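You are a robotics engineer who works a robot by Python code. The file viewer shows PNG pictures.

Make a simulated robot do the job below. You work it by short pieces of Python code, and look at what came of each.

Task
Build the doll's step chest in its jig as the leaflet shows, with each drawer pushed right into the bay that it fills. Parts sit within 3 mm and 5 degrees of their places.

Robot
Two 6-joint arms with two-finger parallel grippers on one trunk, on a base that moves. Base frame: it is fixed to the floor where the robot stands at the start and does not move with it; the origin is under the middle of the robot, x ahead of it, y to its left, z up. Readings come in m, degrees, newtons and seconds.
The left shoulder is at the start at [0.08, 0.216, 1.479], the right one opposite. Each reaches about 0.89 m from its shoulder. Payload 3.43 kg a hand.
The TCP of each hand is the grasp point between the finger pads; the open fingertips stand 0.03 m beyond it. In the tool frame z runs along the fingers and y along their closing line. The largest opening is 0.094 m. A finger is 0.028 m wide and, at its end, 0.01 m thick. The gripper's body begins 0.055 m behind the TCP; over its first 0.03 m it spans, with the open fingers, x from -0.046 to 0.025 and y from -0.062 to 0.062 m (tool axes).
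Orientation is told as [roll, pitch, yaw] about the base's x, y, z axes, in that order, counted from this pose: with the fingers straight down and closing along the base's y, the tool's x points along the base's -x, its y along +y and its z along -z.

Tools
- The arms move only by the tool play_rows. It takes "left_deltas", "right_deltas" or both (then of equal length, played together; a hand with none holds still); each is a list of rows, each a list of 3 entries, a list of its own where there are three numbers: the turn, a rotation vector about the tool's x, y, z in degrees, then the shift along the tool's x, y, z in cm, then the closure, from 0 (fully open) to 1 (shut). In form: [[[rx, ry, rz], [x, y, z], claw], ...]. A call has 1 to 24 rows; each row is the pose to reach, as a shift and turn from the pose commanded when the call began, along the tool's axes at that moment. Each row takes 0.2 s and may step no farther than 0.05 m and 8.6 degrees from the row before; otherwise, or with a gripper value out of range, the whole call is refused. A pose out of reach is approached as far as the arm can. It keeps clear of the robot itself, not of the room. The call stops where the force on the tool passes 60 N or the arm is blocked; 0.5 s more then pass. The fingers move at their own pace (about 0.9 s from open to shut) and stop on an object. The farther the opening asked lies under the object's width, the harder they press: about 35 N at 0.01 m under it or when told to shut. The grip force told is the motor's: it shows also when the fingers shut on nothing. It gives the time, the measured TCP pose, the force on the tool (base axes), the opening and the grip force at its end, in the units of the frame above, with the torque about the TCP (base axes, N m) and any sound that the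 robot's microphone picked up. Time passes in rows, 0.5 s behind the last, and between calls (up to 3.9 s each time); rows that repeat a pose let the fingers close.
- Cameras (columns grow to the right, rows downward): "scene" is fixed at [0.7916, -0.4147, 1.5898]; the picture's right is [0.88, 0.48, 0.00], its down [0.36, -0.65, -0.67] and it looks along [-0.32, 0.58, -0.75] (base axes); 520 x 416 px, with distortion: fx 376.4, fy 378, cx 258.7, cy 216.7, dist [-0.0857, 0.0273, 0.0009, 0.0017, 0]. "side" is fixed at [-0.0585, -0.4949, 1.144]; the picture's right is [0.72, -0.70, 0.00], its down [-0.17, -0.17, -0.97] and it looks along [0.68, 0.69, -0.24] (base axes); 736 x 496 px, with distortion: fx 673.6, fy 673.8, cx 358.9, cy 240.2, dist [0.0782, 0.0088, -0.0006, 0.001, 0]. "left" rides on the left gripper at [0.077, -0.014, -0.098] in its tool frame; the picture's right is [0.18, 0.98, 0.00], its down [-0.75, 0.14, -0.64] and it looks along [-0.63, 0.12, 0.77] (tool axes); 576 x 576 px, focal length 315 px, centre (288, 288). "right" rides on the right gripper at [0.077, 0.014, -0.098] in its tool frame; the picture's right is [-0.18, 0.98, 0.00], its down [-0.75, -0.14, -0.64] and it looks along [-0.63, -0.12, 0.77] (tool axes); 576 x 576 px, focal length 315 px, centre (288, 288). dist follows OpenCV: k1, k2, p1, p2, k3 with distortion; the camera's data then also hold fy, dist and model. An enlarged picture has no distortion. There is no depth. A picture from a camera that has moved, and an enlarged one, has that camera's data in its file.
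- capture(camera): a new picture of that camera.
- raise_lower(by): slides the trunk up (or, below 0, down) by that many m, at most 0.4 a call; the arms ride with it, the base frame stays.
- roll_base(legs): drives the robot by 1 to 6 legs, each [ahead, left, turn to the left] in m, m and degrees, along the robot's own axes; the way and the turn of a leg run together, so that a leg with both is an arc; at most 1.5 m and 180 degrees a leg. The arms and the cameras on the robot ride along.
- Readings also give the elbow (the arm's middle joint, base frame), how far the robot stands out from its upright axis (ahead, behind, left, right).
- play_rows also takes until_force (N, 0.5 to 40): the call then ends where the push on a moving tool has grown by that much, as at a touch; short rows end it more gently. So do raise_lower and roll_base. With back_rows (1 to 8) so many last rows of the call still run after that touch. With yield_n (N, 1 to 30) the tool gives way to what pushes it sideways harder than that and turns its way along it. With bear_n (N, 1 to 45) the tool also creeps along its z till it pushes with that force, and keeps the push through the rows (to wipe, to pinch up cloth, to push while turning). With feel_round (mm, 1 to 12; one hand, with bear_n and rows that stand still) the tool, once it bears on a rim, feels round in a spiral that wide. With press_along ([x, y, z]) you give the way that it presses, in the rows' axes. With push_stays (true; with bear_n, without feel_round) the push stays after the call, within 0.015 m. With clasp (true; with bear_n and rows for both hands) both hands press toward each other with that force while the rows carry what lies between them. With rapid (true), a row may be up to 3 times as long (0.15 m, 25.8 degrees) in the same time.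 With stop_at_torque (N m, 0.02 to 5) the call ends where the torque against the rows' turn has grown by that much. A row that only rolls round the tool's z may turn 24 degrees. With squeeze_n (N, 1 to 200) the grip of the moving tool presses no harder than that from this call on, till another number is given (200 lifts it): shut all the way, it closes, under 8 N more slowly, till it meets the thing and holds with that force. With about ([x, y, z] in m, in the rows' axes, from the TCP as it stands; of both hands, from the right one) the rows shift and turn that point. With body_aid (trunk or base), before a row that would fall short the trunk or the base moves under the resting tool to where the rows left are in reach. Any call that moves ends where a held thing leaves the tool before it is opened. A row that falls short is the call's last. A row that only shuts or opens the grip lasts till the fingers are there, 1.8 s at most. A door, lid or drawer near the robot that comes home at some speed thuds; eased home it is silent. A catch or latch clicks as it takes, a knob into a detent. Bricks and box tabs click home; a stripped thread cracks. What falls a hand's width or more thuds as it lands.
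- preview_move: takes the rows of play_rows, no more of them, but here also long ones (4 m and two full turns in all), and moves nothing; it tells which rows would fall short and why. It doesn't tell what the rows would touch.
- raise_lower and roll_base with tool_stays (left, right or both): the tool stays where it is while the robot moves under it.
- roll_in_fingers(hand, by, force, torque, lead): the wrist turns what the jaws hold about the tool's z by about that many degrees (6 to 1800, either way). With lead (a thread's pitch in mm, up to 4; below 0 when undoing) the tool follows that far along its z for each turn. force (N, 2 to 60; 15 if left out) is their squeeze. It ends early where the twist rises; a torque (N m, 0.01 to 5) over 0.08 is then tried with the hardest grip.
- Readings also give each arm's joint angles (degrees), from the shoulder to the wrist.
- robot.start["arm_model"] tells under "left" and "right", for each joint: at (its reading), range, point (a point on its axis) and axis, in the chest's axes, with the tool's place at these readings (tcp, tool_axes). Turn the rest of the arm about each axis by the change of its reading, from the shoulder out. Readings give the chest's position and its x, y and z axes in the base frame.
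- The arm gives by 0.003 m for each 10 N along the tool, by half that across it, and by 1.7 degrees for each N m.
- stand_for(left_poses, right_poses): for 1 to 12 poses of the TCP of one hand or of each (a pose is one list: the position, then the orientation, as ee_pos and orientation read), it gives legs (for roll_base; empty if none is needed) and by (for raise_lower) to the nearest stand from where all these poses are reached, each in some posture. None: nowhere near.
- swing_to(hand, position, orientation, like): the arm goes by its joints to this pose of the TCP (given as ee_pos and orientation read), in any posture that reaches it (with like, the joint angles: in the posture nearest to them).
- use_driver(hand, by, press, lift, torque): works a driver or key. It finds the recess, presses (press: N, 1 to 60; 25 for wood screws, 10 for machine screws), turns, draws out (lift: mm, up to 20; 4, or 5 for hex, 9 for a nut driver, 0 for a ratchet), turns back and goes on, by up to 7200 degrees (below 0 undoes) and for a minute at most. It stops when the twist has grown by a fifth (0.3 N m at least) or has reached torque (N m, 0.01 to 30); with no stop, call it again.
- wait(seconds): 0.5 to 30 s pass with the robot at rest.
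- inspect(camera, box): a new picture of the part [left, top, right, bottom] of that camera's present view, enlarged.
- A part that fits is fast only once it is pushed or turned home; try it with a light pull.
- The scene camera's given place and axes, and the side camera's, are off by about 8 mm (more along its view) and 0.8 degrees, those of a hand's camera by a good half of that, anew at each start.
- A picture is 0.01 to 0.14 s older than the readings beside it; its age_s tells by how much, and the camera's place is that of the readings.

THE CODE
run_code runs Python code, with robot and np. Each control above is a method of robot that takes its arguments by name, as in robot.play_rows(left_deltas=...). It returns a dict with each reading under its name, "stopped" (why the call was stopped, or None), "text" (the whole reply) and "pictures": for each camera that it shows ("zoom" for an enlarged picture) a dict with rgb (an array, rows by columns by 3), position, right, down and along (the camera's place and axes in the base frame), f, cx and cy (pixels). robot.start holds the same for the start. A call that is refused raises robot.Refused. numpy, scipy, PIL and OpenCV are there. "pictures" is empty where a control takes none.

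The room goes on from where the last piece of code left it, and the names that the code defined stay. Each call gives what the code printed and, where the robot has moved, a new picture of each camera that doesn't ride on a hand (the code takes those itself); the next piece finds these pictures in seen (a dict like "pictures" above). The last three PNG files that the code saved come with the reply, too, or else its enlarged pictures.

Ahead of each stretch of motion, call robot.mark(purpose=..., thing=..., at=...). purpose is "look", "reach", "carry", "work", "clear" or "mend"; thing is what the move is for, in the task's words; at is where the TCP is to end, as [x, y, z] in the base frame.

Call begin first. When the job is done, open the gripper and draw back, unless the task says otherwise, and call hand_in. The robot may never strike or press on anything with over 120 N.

Request:
begin()

```text
The code runs in /workdir/runs/start0.
clock: 0.0
left_ee_pos: [0.5534, 0.3181, 1.0455]
left_orientation: [0.0, 0.1, 0.0]
left_ft_force: [0.2, -0.1, -0.4]
left_moment: [0.01, 0.01, 0.0]
left_width: 0.094
left_finger_force: 0.2
left_joint angles: [12.1, 23.3, 0.0, 89.6, 0.0, -112.9, -12.1]
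left_elbow: [0.2534, 0.2527, 1.164]
right_ee_pos: [0.4445, -0.1196, 1.0187]
right_orientation: [0.0, -0.1, 0.0]
right_ft_force: [-0.2, -0.2, -0.7]
right_moment: [0.0, -0.02, 0.02]
right_width: 0.0941
right_finger_force: 0.1
right_joint angles: [-14.7, 5.9, 0.0, 109.4, 0.0, -115.2, 14.7]
right_elbow: [0.152, -0.1951, 1.1236]
trunk travel left (down, up): [-0.811, 0.029]
robot x, y, heading: [-0.0001, 0.002, -0.1]
stands out: [0.6, 0.332, 0.38, 0.304]
chest position: [0.0006, -0.0007, 1.4785]
chest axes: [[1.0, 0.0, -0.0002], [0.0, 1.0, 0.0], [0.0002, 0.0, 1.0]]
at 0 s; pictures: scene, side
```

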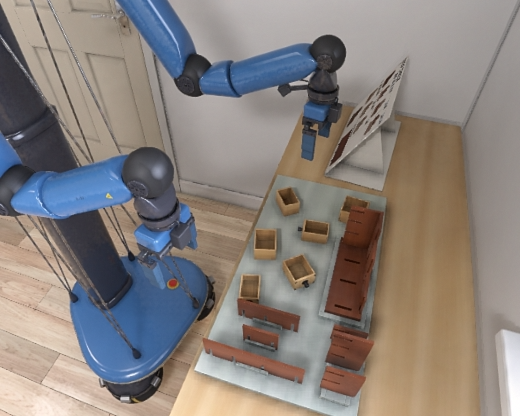

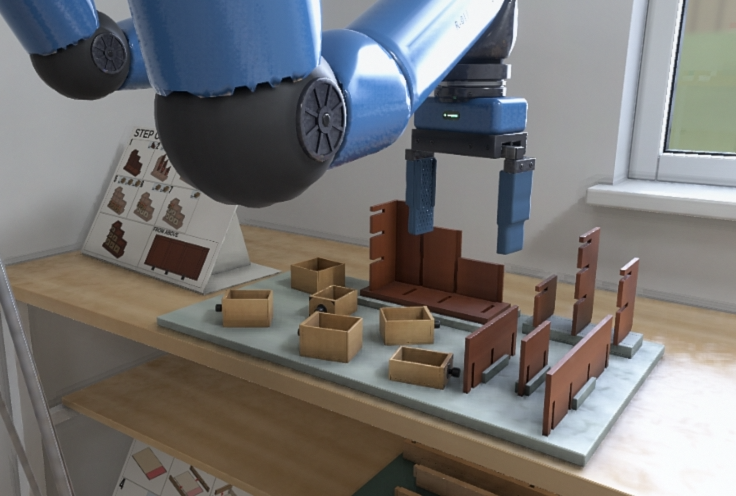

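```python
from PIL import Image
import cv2
print(robot.start.keys())
print(robot.start['arm_model'])
def save(p,name,scale=1):
    im=Image.fromarray(p['rgb'] if isinstance(p,dict) else p)
    if scale!=1: im=im.resize((int(im.width*scale),int(im.height*scale)),Image.LANCZOS)
    im.save(name)
r=robot.inspect(camera='side',box=[70,110,250,300]); print(r['text']); print({k:v for k,v in r['pictures']['zoom'].items() if k!='rgb'}, r['pictures']['zoom']['rgb'].shape)
save(r['pictures']['zoom'],'leaf.png')
r=robot.capture(camera='left'); save(r['pictures']['left'],'l.png'); L0=r['pictures']['left']
r=robot.capture(camera='right'); save(r['pictures']['right'],'r.png'); R0=r['pictures']['right']
```

```text
dict_keys(['stopped', 'text', 'clock', 'left_ee_pos', 'left_orientation', 'left_ft_force', 'left_moment', 'left_width', 'left_finger_force', 'left_joint angles', 'left_elbow', 'right_ee_pos', 'right_orientation', 'right_ft_force', 'right_moment', 'right_width', 'right_finger_force', 'right_joint angles', 'right_elbow', 'trunk travel left (down, up)', 'robot x, y, heading', 'stands out', 'chest position', 'chest axes', 'pictures', 'arm_model'])
{'left': {'at': [12.14, 23.26, 0.0, 89.6, 0.0, -112.86, -12.14], 'range': [[-107.0, 107.0], [-66.0, 124.0], [0.0, 0.0], [2.0, 147.0], [-164.0, 164.0], [-115.0, 115.0], [-172.0, 172.0]], 'point': [[0.0796, 0.2156, 0.1021], [0.0797, 0.2156, 0.0002], [0.1217, 0.2246, -0.0996], [0.2529, 0.2529, -0.3181], [0.3585, 0.2756, -0.3127], [0.553, 0.3174, -0.2287], [0.553, 0.3174, -0.2987]], 'axis': [[-0.0002, 0.0, 1.0], [0.2104, -0.9776, 0.0], [0.0, 0.0, 0.0], [0.2104, -0.9776, 0.0], [-0.9007, -0.1938, -0.3888], [0.2104, -0.9776, 0.0], [-0.0003, -0.0001, 1.0]], 'slides': [False, False, False, False, False, False, False], 'tcp': [0.5531, 0.3175, -0.4337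], 'tool_axes': [[-1.0, -0.0001, -0.0003], [-0.0001, 1.0, 0.0001], [0.0003, 0.0001, -1.0]]}, 'right': {'at': [-14.65, 5.85, 0.0, 109.4, 0.0, -115.16, 14.65], 'range': [[-107.0, 107.0], [-66.0, 124.0], [0.0, 0.0], [2.0, 147.0], [-164.0, 164.0], [-115.0, 115.0], [-172.0, 172.0]], 'point': [[0.0796, -0.2157, 0.1021], [0.0797, -0.2157, 0.0002], [0.0904, -0.2129, -0.1079], [0.1511, -0.197, -0.3565], [0.2553, -0.1698, -0.3466], [0.4443, -0.1204, -0.2544], [0.4444, -0.1203, -0.3244]], 'axis': [[0.0002, 0.0, -1.0], [0.2529, -0.9675, 0.0], [0.0, 0.0, 0.0], [0.2529, -0.9675, 0.0], [0.8749, 0.2287, 0.4269], [0.2529, -0.9675, 0.0], [0.0018, 0.0004, -1.0]], 'slides': [False, False, False, False, False, False, False], 'tcp': [0.4446, -0.1203, -0.4594], 'tool_axes': [[-1.0, 0.0, -0.0018], [0.0, 1.0, 0.0004], [0.0018, 0.0004, -1.0]]}}
2.64 times; it has an f, cx and cy of its own
{'position': array([-0.0585, -0.4949,  1.144 ]), 'right': array([ 0.7159, -0.6982,  0.    ]), 'down': array([-0.1682, -0.1725, -0.9705]), 'along': array([ 0.6777,  0.6948, -0.2409]), 'f': 1777.4, 'cx': 887.2, 'cy': 341.7, 'age_s': 0.061} (499, 736, 3)
at 0 s; pictures: leaf.png, l.png, r.png
```

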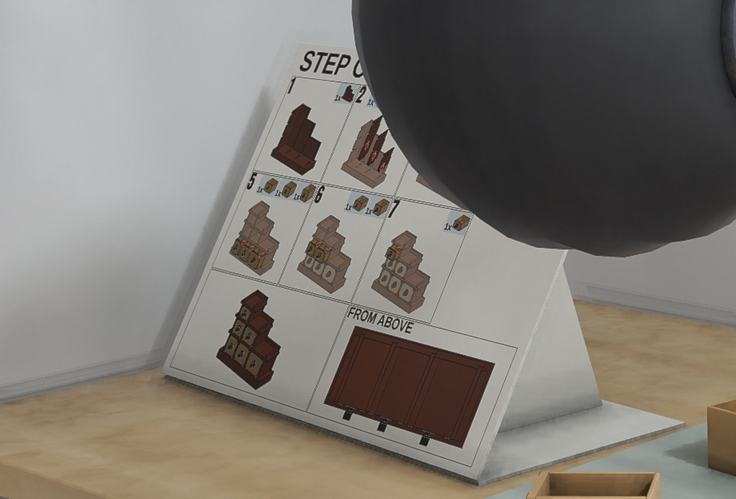

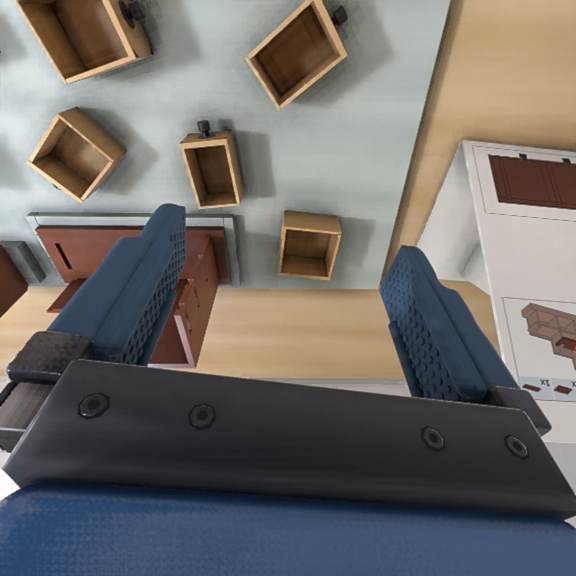

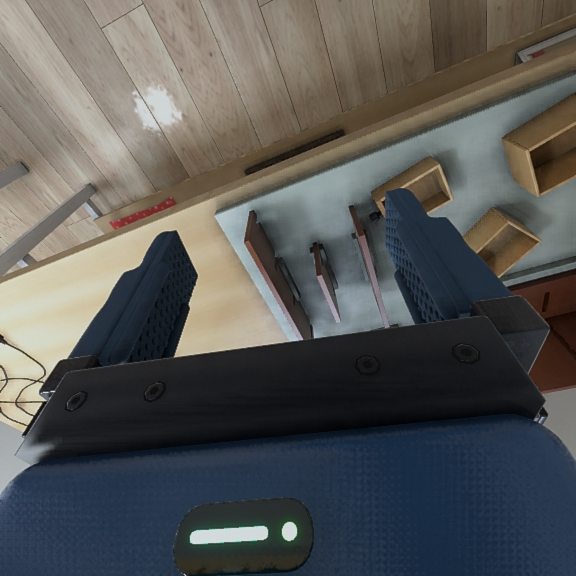

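```python
Z={}
def zoom(cam,box,name=None):
    r=robot.inspect(camera=cam,box=box); p=r['pictures']['zoom']
    if name: save(p,name); Z[name]=p
    return p
zoom('scene',[310,45,430,195],'a.png')
zoom('side',[80,120,200,230],'b.png')
zoom('left',[440,120,576,450],'c.png')
```

```text
at 0 s; pictures: a.png, b.png, c.png
```

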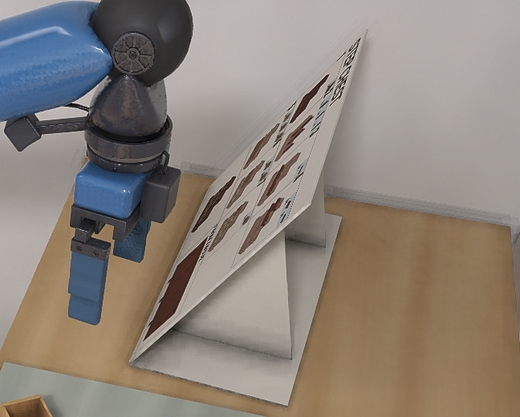

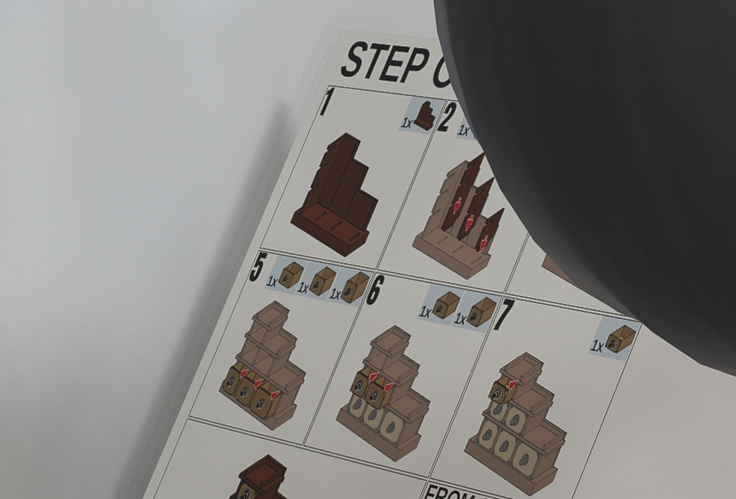

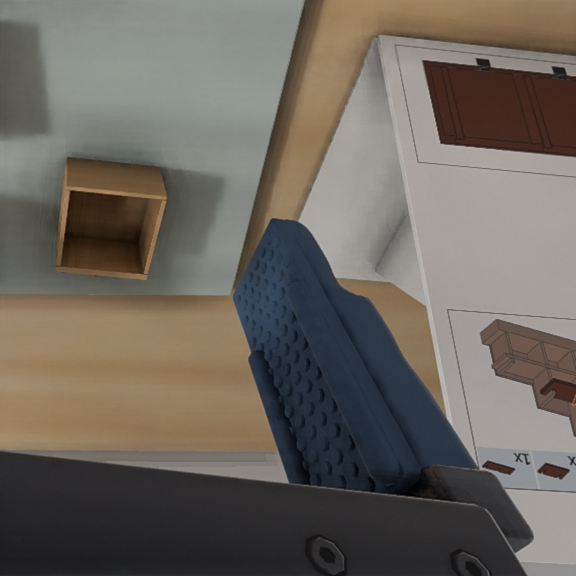

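```python
zoom('side',[345,190,520,335],'a.png')
zoom('side',[510,215,665,375],'b.png')
zoom('side',[450,290,630,450],'c.png')
```

```text
at 0 s; pictures: a.png, b.png, c.png
```

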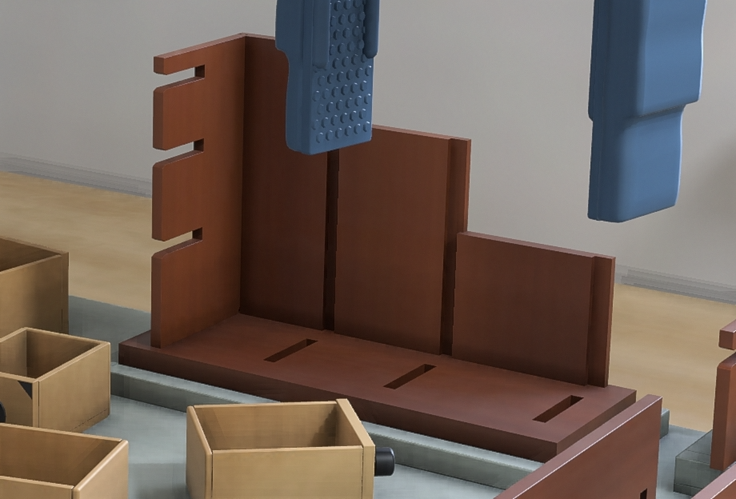

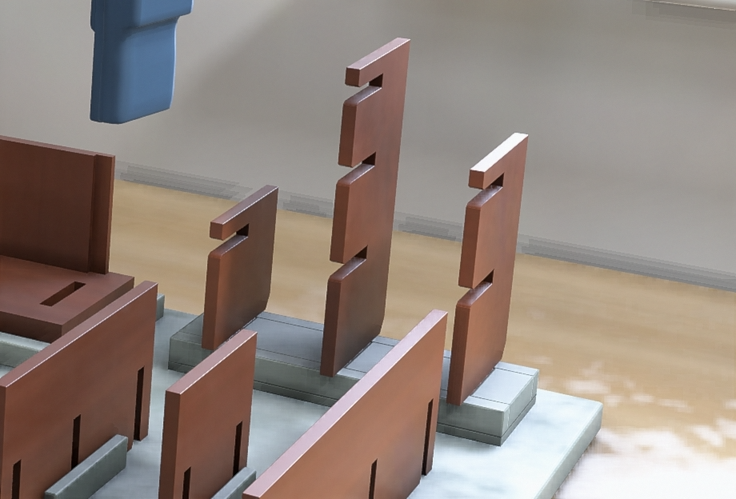

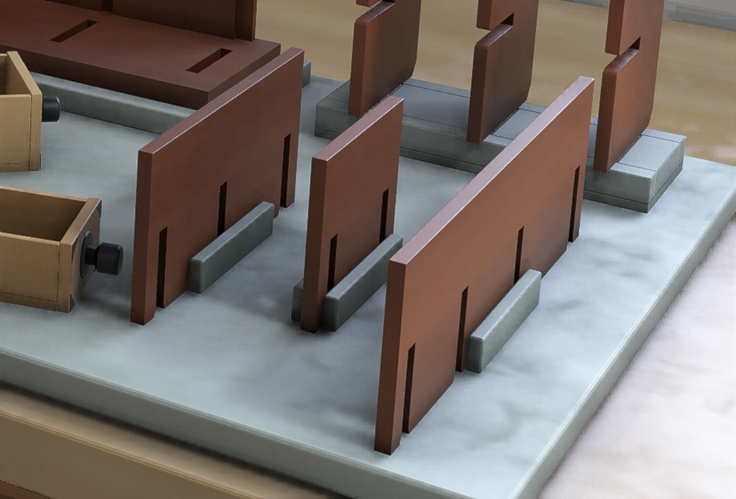

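```python
zoom('scene',[305,195,400,335],'d.png')
zoom('scene',[300,315,400,410],'e.png')
zoom('scene',[190,285,320,395],'f.png')
```

```text
at 0 s; pictures: d.png, e.png, f.png
```

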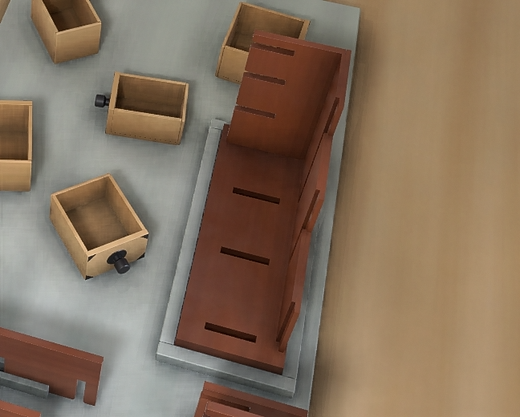

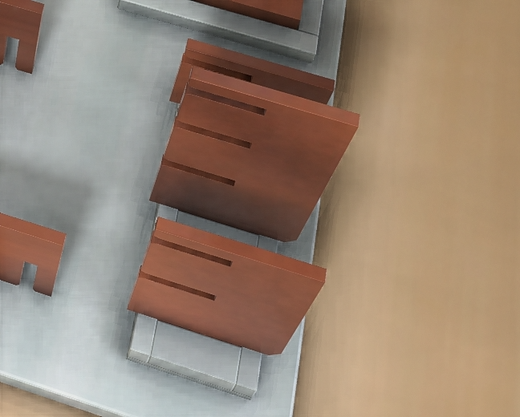

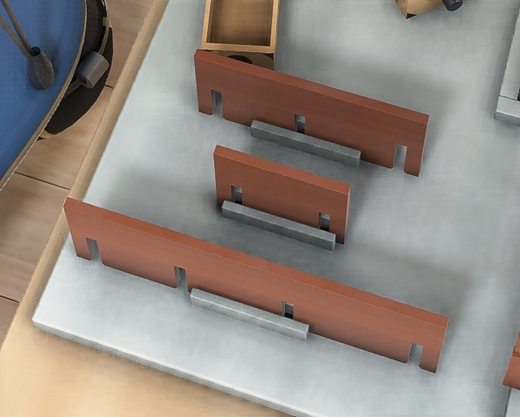

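```python
import pickle, os
from scipy.spatial.transform import Rotation as Rot
from scipy.optimize import least_squares
from PIL import ImageDraw
np.set_printoptions(precision=4,suppress=True,linewidth=160)
def ray(p,u,v):
    d=p['right']*(u-p['cx'])/p['f']+p['down']*(v-p['cy'])/p['f']+p['along']
    return np.array(p['position']),d/np.linalg.norm(d)
def proj(p,X):
    X=np.atleast_2d(X)-p['position']
    z=X@p['along']
    return np.stack([p['cx']+p['f']*(X@p['right'])/z,p['cy']+p['f']*(X@p['down'])/z],1)
def tri(obs):
    A=np.zeros((3,3));b=np.zeros(3)
    for p,u,v in obs:
        o,d=ray(p,u,v);M=np.eye(3)-np.outer(d,d);A+=M;b+=M@o
    X=np.linalg.solve(A,b)
    res=[np.linalg.norm(np.cross(X-ray(p,u,v)[0],ray(p,u,v)[1])) for p,u,v in obs]
    return X,np.array(res)
def onz(p,u,v,z):
    o,d=ray(p,u,v);return o+d*(z-o[2])/d[2]
for k in ['a.png','b.png','c.png','d.png','e.png','f.png']:
    print(k,{kk:v for kk,v in Z[k].items() if kk!='rgb'})
A,B,C,D,E,F=[Z[k+'.png'] for k in 'abcdef']
print({kk:v for kk,v in L0.items() if kk!='rgb'})
print({kk:v for kk,v in R0.items() if kk!='rgb'})
print({kk:v for kk,v in robot.start['pictures']['scene'].items() if kk!='rgb'})
print('base corner', tri([(A,557,442),(D,176,341)]))
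print('side top', tri([(A,154,57),(D,254,31)]))
print('tall top front', tri([(B,346,68),(E,194,66)]))
print('mid top front', tri([(B,470,171),(E,160,216)]))
print('long shelf top near', tri([(C,405,265),(F,64,207)]))
print('long shelf top far', tri([(C,594,79),(F,447,327)]))
print('long shelf bottom near', tri([(C,391,455),(F,76,258)]))
```

```text
a.png {'position': array([-0.0585, -0.4949,  1.144 ]), 'right': array([ 0.7159, -0.6982,  0.    ]), 'down': array([-0.1682, -0.1725, -0.9705]), 'along': array([ 0.6777,  0.6948, -0.2409]), 'f': 2322.0, 'cx': 115.7, 'cy': 172.9, 'age_s': 0.061}
b.png {'position': array([-0.0585, -0.4949,  1.144 ]), 'right': array([ 0.7159, -0.6982,  0.    ]), 'down': array([-0.1682, -0.1725, -0.9705]), 'along': array([ 0.6777,  0.6948, -0.2409]), 'f': 2116.6, 'cx': -340.3, 'cy': 78.7, 'age_s': 0.061}
c.png {'position': array([-0.0585, -0.4949,  1.144 ]), 'right': array([ 0.7159, -0.6982,  0.    ]), 'down': array([-0.1682, -0.1725, -0.9705]), 'along': array([ 0.6777,  0.6948, -0.2409]), 'f': 2118.7, 'cx': -194.4, 'cy': -154.8, 'age_s': 0.061}
d.png {'position': array([ 0.7916, -0.4147,  1.5898]), 'right': array([0.8751, 0.484 , 0.    ]), 'down': array([ 0.3606, -0.652 , -0.667 ]), 'along': array([-0.3228,  0.5836, -0.7451]), 'f': 1107.8, 'cx': -19.7, 'cy': 64.4, 'age_s': 0.081}
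e.png {'position': array([ 0.7916, -0.4147,  1.5898]), 'right': array([0.8751, 0.484 , 0.    ]), 'down': array([ 0.3606, -0.652 , -0.667 ]), 'along': array([-0.3228,  0.5836, -0.7451]), 'f': 1575.3, 'cx': -131.0, 'cy': -412.2, 'age_s': 0.081}
f.png {'position': array([ 0.7916, -0.4147,  1.5898]), 'right': array([0.8751, 0.484 , 0.    ]), 'down': array([ 0.3606, -0.652 , -0.667 ]), 'along': array([-0.3228,  0.5836, -0.7451]), 'f': 1389.7, 'cx': 274.7, 'cy': -251.8, 'age_s': 0.081}
{'position': array([0.4764, 0.3031, 1.1423]), 'right': array([-0.1847,  0.9828,  0.0002]), 'down': array([0.7535, 0.1414, 0.642 ]), 'along': array([ 0.6309,  0.1187, -0.7667]), 'f': 315.0, 'cx': 288.0, 'cy': 288.0, 'age_s': 0.03}
{'position': array([ 0.368 , -0.1047,  1.1166]), 'right': array([0.1845, 0.9828, 0.0019]), 'down': array([ 0.7517, -0.1423,  0.6439]), 'along': array([ 0.6331, -0.1175, -0.7651]), 'f': 315.0, 'cx': 288.0, 'cy': 288.0, 'age_s': 0.043}
{'position': array([ 0.7916, -0.4147,  1.5898]), 'right': array([0.8751, 0.484 , 0.    ]), 'down': array([ 0.3606, -0.652 , -0.667 ]), 'along': array([-0.3228,  0.5836, -0.7451]), 'f': 376.4, 'cx': 258.7, 'cy': 216.7, 'fy': 378.0, 'dist': array([-0.0857,  0.0273,  0.0009,  0.0017,  0.    ]), 'model': 'radial', 'age_s': 0.081}
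base corner (array([0.7215, 0.0321, 0.7953]), array([0.0052, 0.0052]))
side top (array([0.6845, 0.239 , 0.9376]), array([0.0027, 0.0027]))
tall top front (array([ 0.7676, -0.0725,  0.9287]), array([0.0033, 0.0033]))
mid top front (array([ 0.7786, -0.1261,  0.892 ]), array([0.0034, 0.0034]))
long shelf top near (array([ 0.5285, -0.1802,  0.8424]), array([0.0061, 0.0061]))
long shelf top far (array([ 0.7435, -0.1385,  0.8415]), array([0.0039, 0.0039]))
long shelf bottom near (array([ 0.5287, -0.181 ,  0.7736]), array([0.0068, 0.0068]))
at 0 s; pictures: none, as the robot has not moved
```

```python
a=zoom('side',[355,195,455,278],'s1.png'); print(a['f'])
a=zoom('side',[350,260,450,335],'s2.png'); print(a['f'])
a=zoom('side',[425,250,525,333],'s3.png'); print(a['f'])
```

```text
4053.8
4491.9
4061.8
at 0 s; pictures: s1.png, s2.png, s3.png
```

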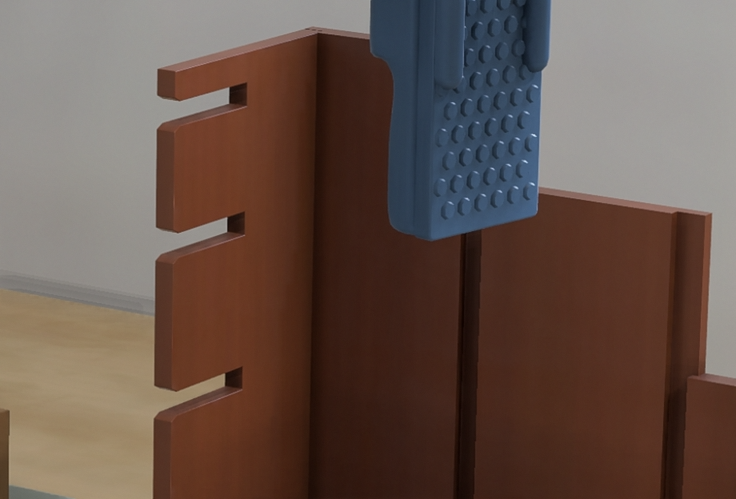

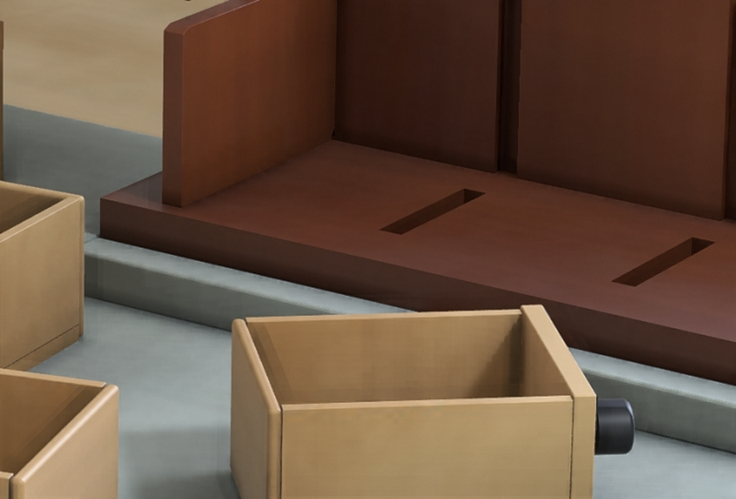

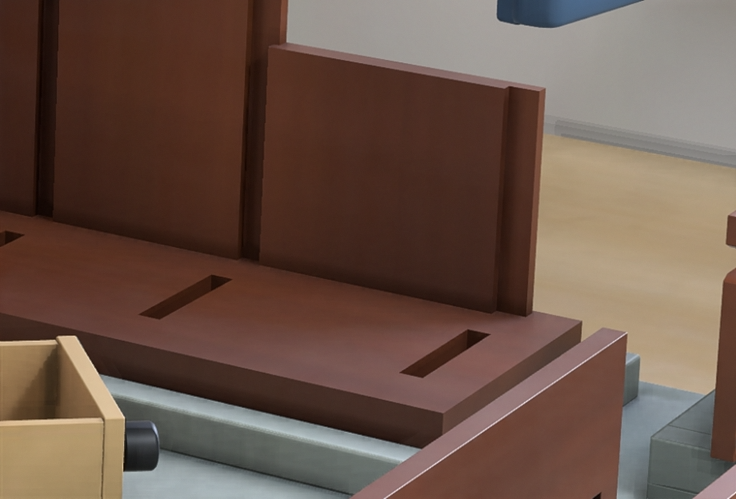

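```python
a=zoom('scene',[325,195,400,260],'t1.png'); print(a['f'])
a=zoom('scene',[310,262,385,330],'t2.png'); print(a['f'])
a=zoom('left',[10,170,270,400],'l1.png'); print(a['f'])
```

```text
2397.2
2268.1
697.8
at 0 s; pictures: t1.png, t2.png, l1.png
```

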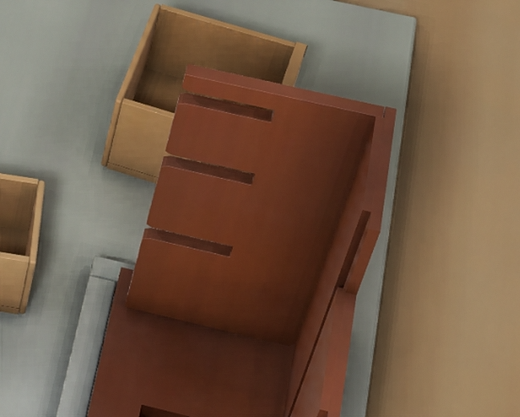

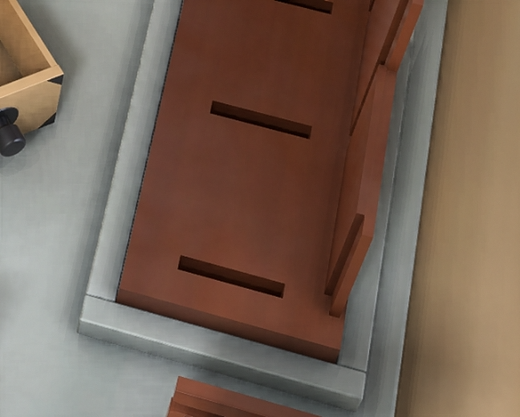

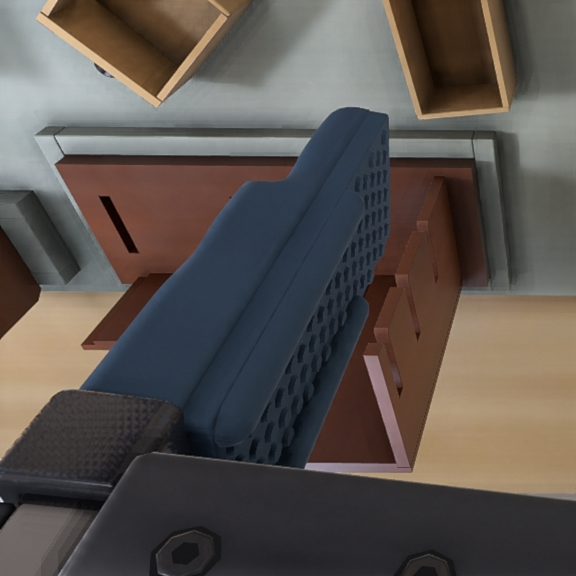

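```python
import time
def enh(rgb,g=0.6):
    x=(rgb.astype(np.float32)/255)**g
    return (x*255).astype(np.uint8)
def crop(p,box,name,s=3,g=0.6,pts=None,lines=None,step=20):
    l,t,r,b=box
    im=Image.fromarray(enh(p['rgb'],g)).crop(box).resize((int((r-l)*s),int((b-t)*s)),Image.BICUBIC)
    d=ImageDraw.Draw(im)
    T=lambda u,v:((u-l+0.5)*s-0.5,(v-t+0.5)*s-0.5)
    if step:
      for u in range((l//step+1)*step,r,step):
        x,_=T(u,0); d.line([(x,0),(x,8)],fill=(255,255,0)); d.text((x+2,8),str(u),fill=(255,255,0))
      for v in range((t//step+1)*step,b,step):
        _,y=T(0,v); d.line([(0,y),(8,y)],fill=(255,255,0)); d.text((10,y-5),str(v),fill=(255,255,0))
    if lines is not None:
        for a,b_ in lines: d.line([T(*a),T(*b_)],fill=(0,255,0))
    if pts is not None:
        for u,v in pts:
            x,y=T(u,v); d.ellipse([x-1.5,y-1.5,x+1.5,y+1.5],fill=(0,255,255))
    if name: im.save(name)
    return im
crop(Z['t1.png'],(0,0,520,417),'x1.png',2,step=50)
crop(Z['t2.png'],(0,0,520,417),'x2.png',2,step=50)
print(os.cpu_count())
```

```text
2
at 0 s; pictures: x1.png, x2.png
```

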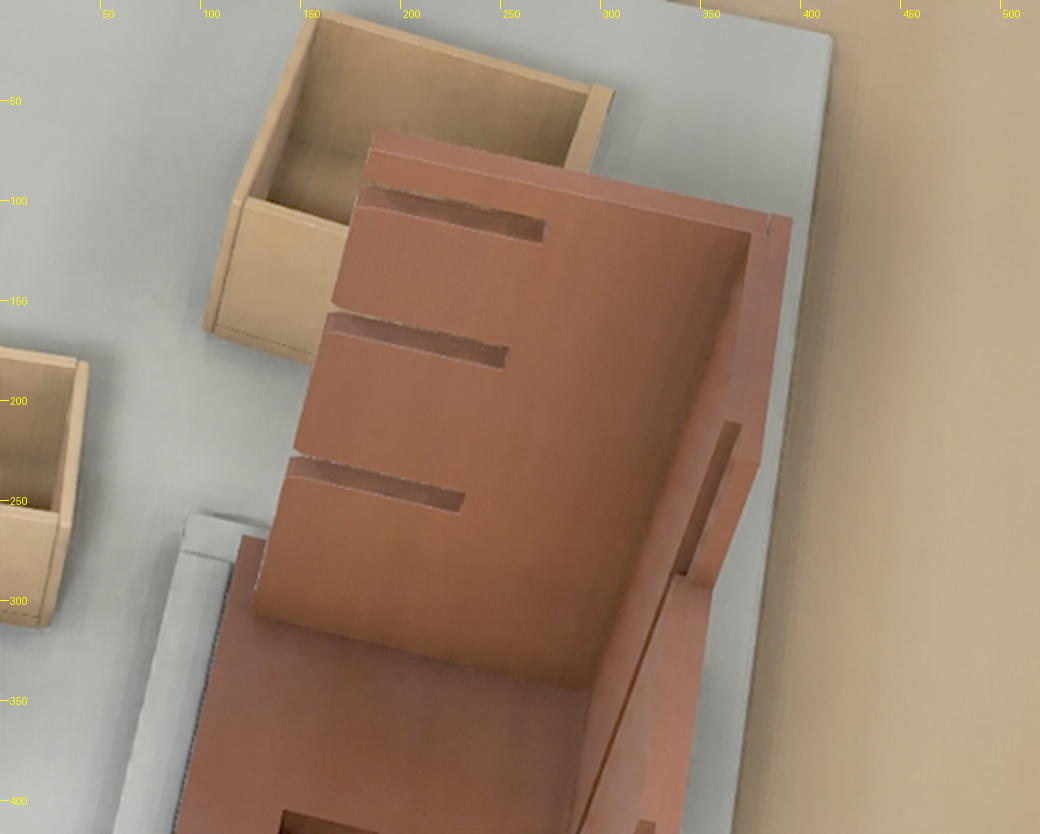

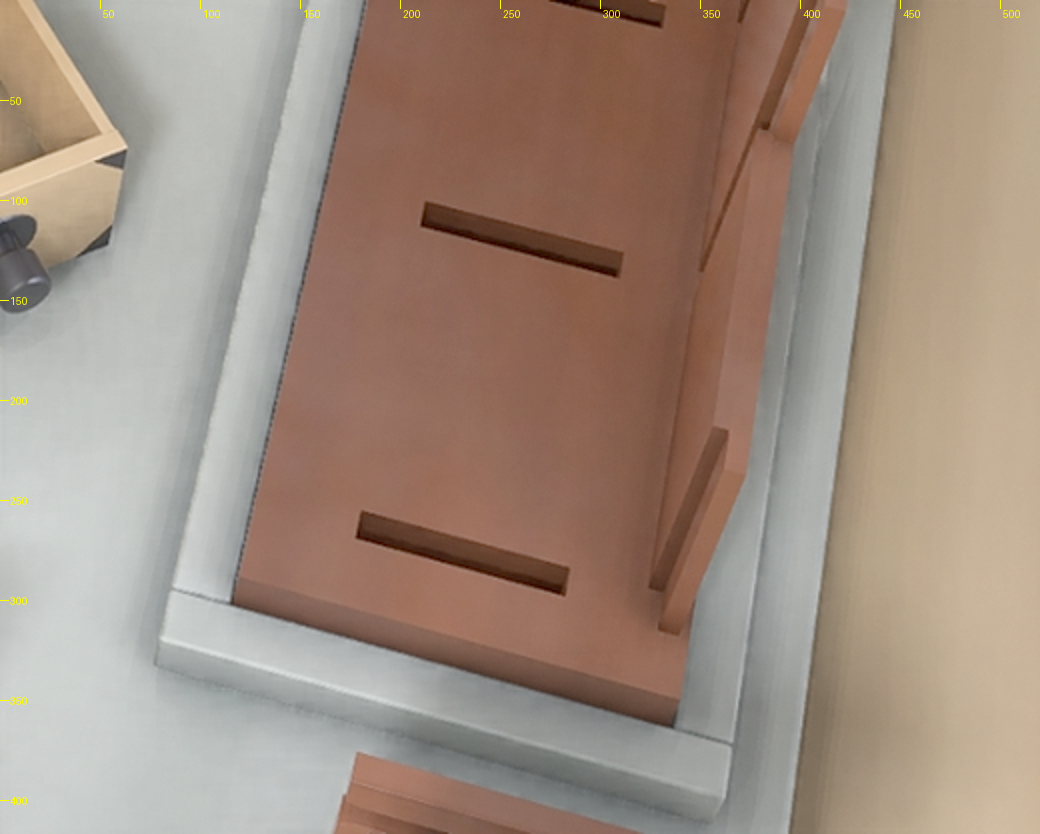

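```python
zoom('side',[555,222,655,305],'s4.png');zoom('side',[520,285,660,368],'s5.png');zoom('scene',[312,318,382,405],'t3.png')
crop(Z['s4.png'],(0,0,736,499),'x1.png',1.5,step=50,g=0.8)
crop(Z['s5.png'],(0,0,736,499),'x2.png',1.5,step=50,g=0.8)
crop(Z['t3.png'],(0,0,520,417),'x3.png',2,step=50,g=0.7)
```

```text
at 0 s; pictures: x1.png, x2.png, x3.png
```

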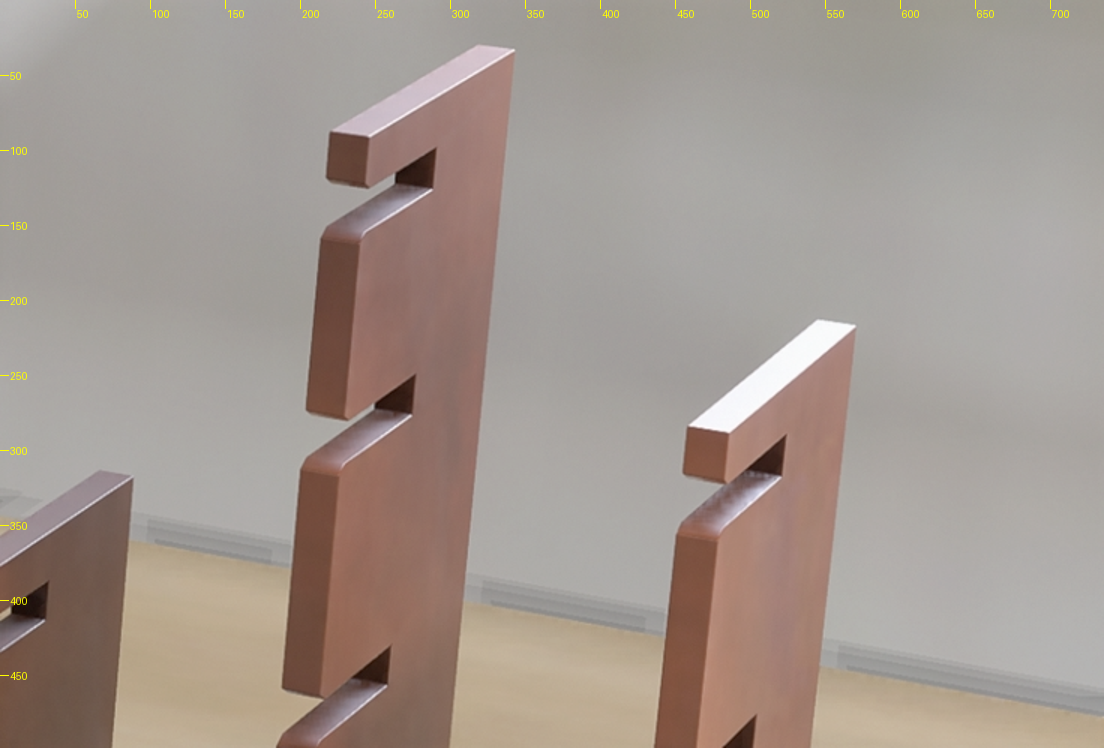

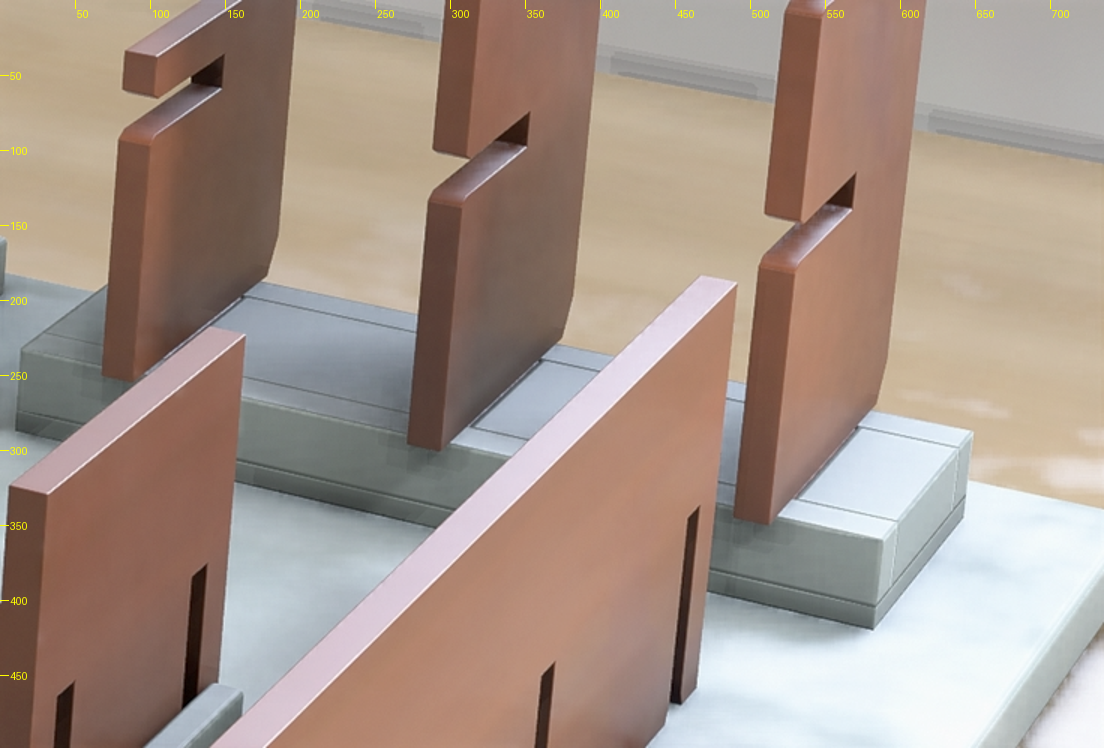

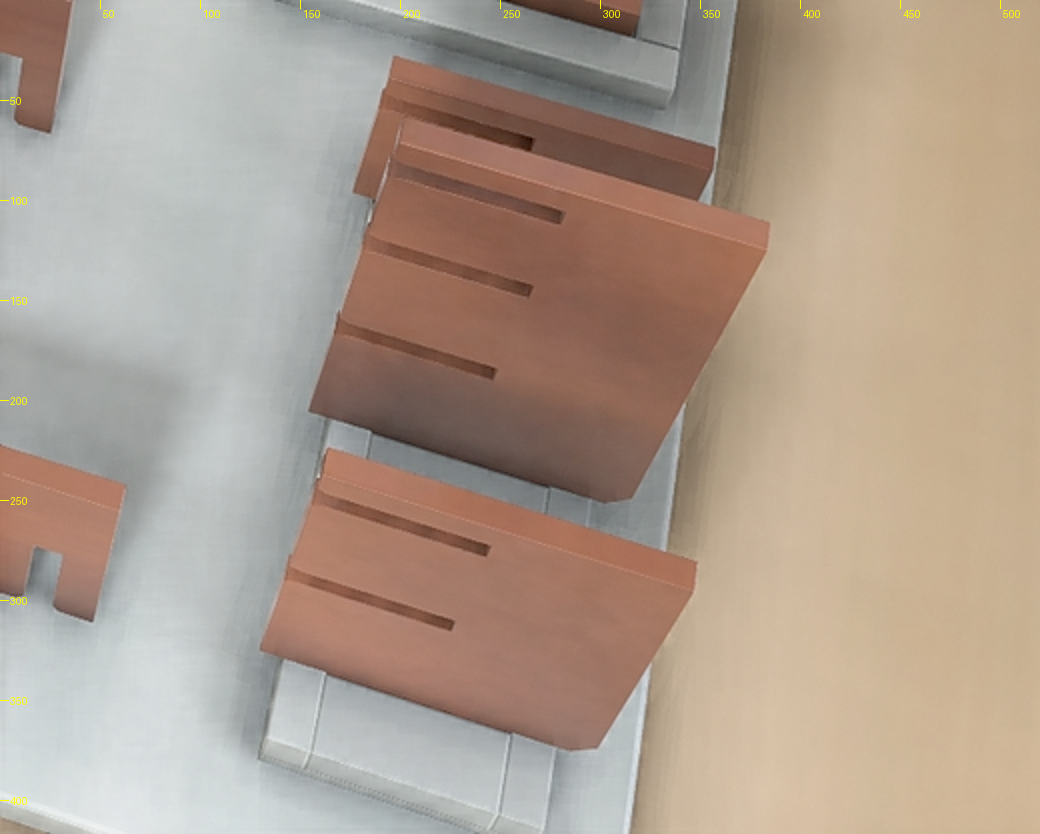

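```python
zoom('right',[205,150,455,350],'r1.png');zoom('scene',[192,325,312,392],'t4.png');zoom('scene',[228,270,308,355],'t5.png')
crop(Z['r1.png'],(0,0,576,576),'x1.png',2,step=50,g=0.7)
crop(Z['t4.png'],(0,0,520,417),'x2.png',2,step=50,g=0.7)
crop(Z['t5.png'],(0,0,520,417),'x3.png',2,step=50,g=0.7)
```

```text
at 0 s; pictures: x1.png, x2.png, x3.png
```

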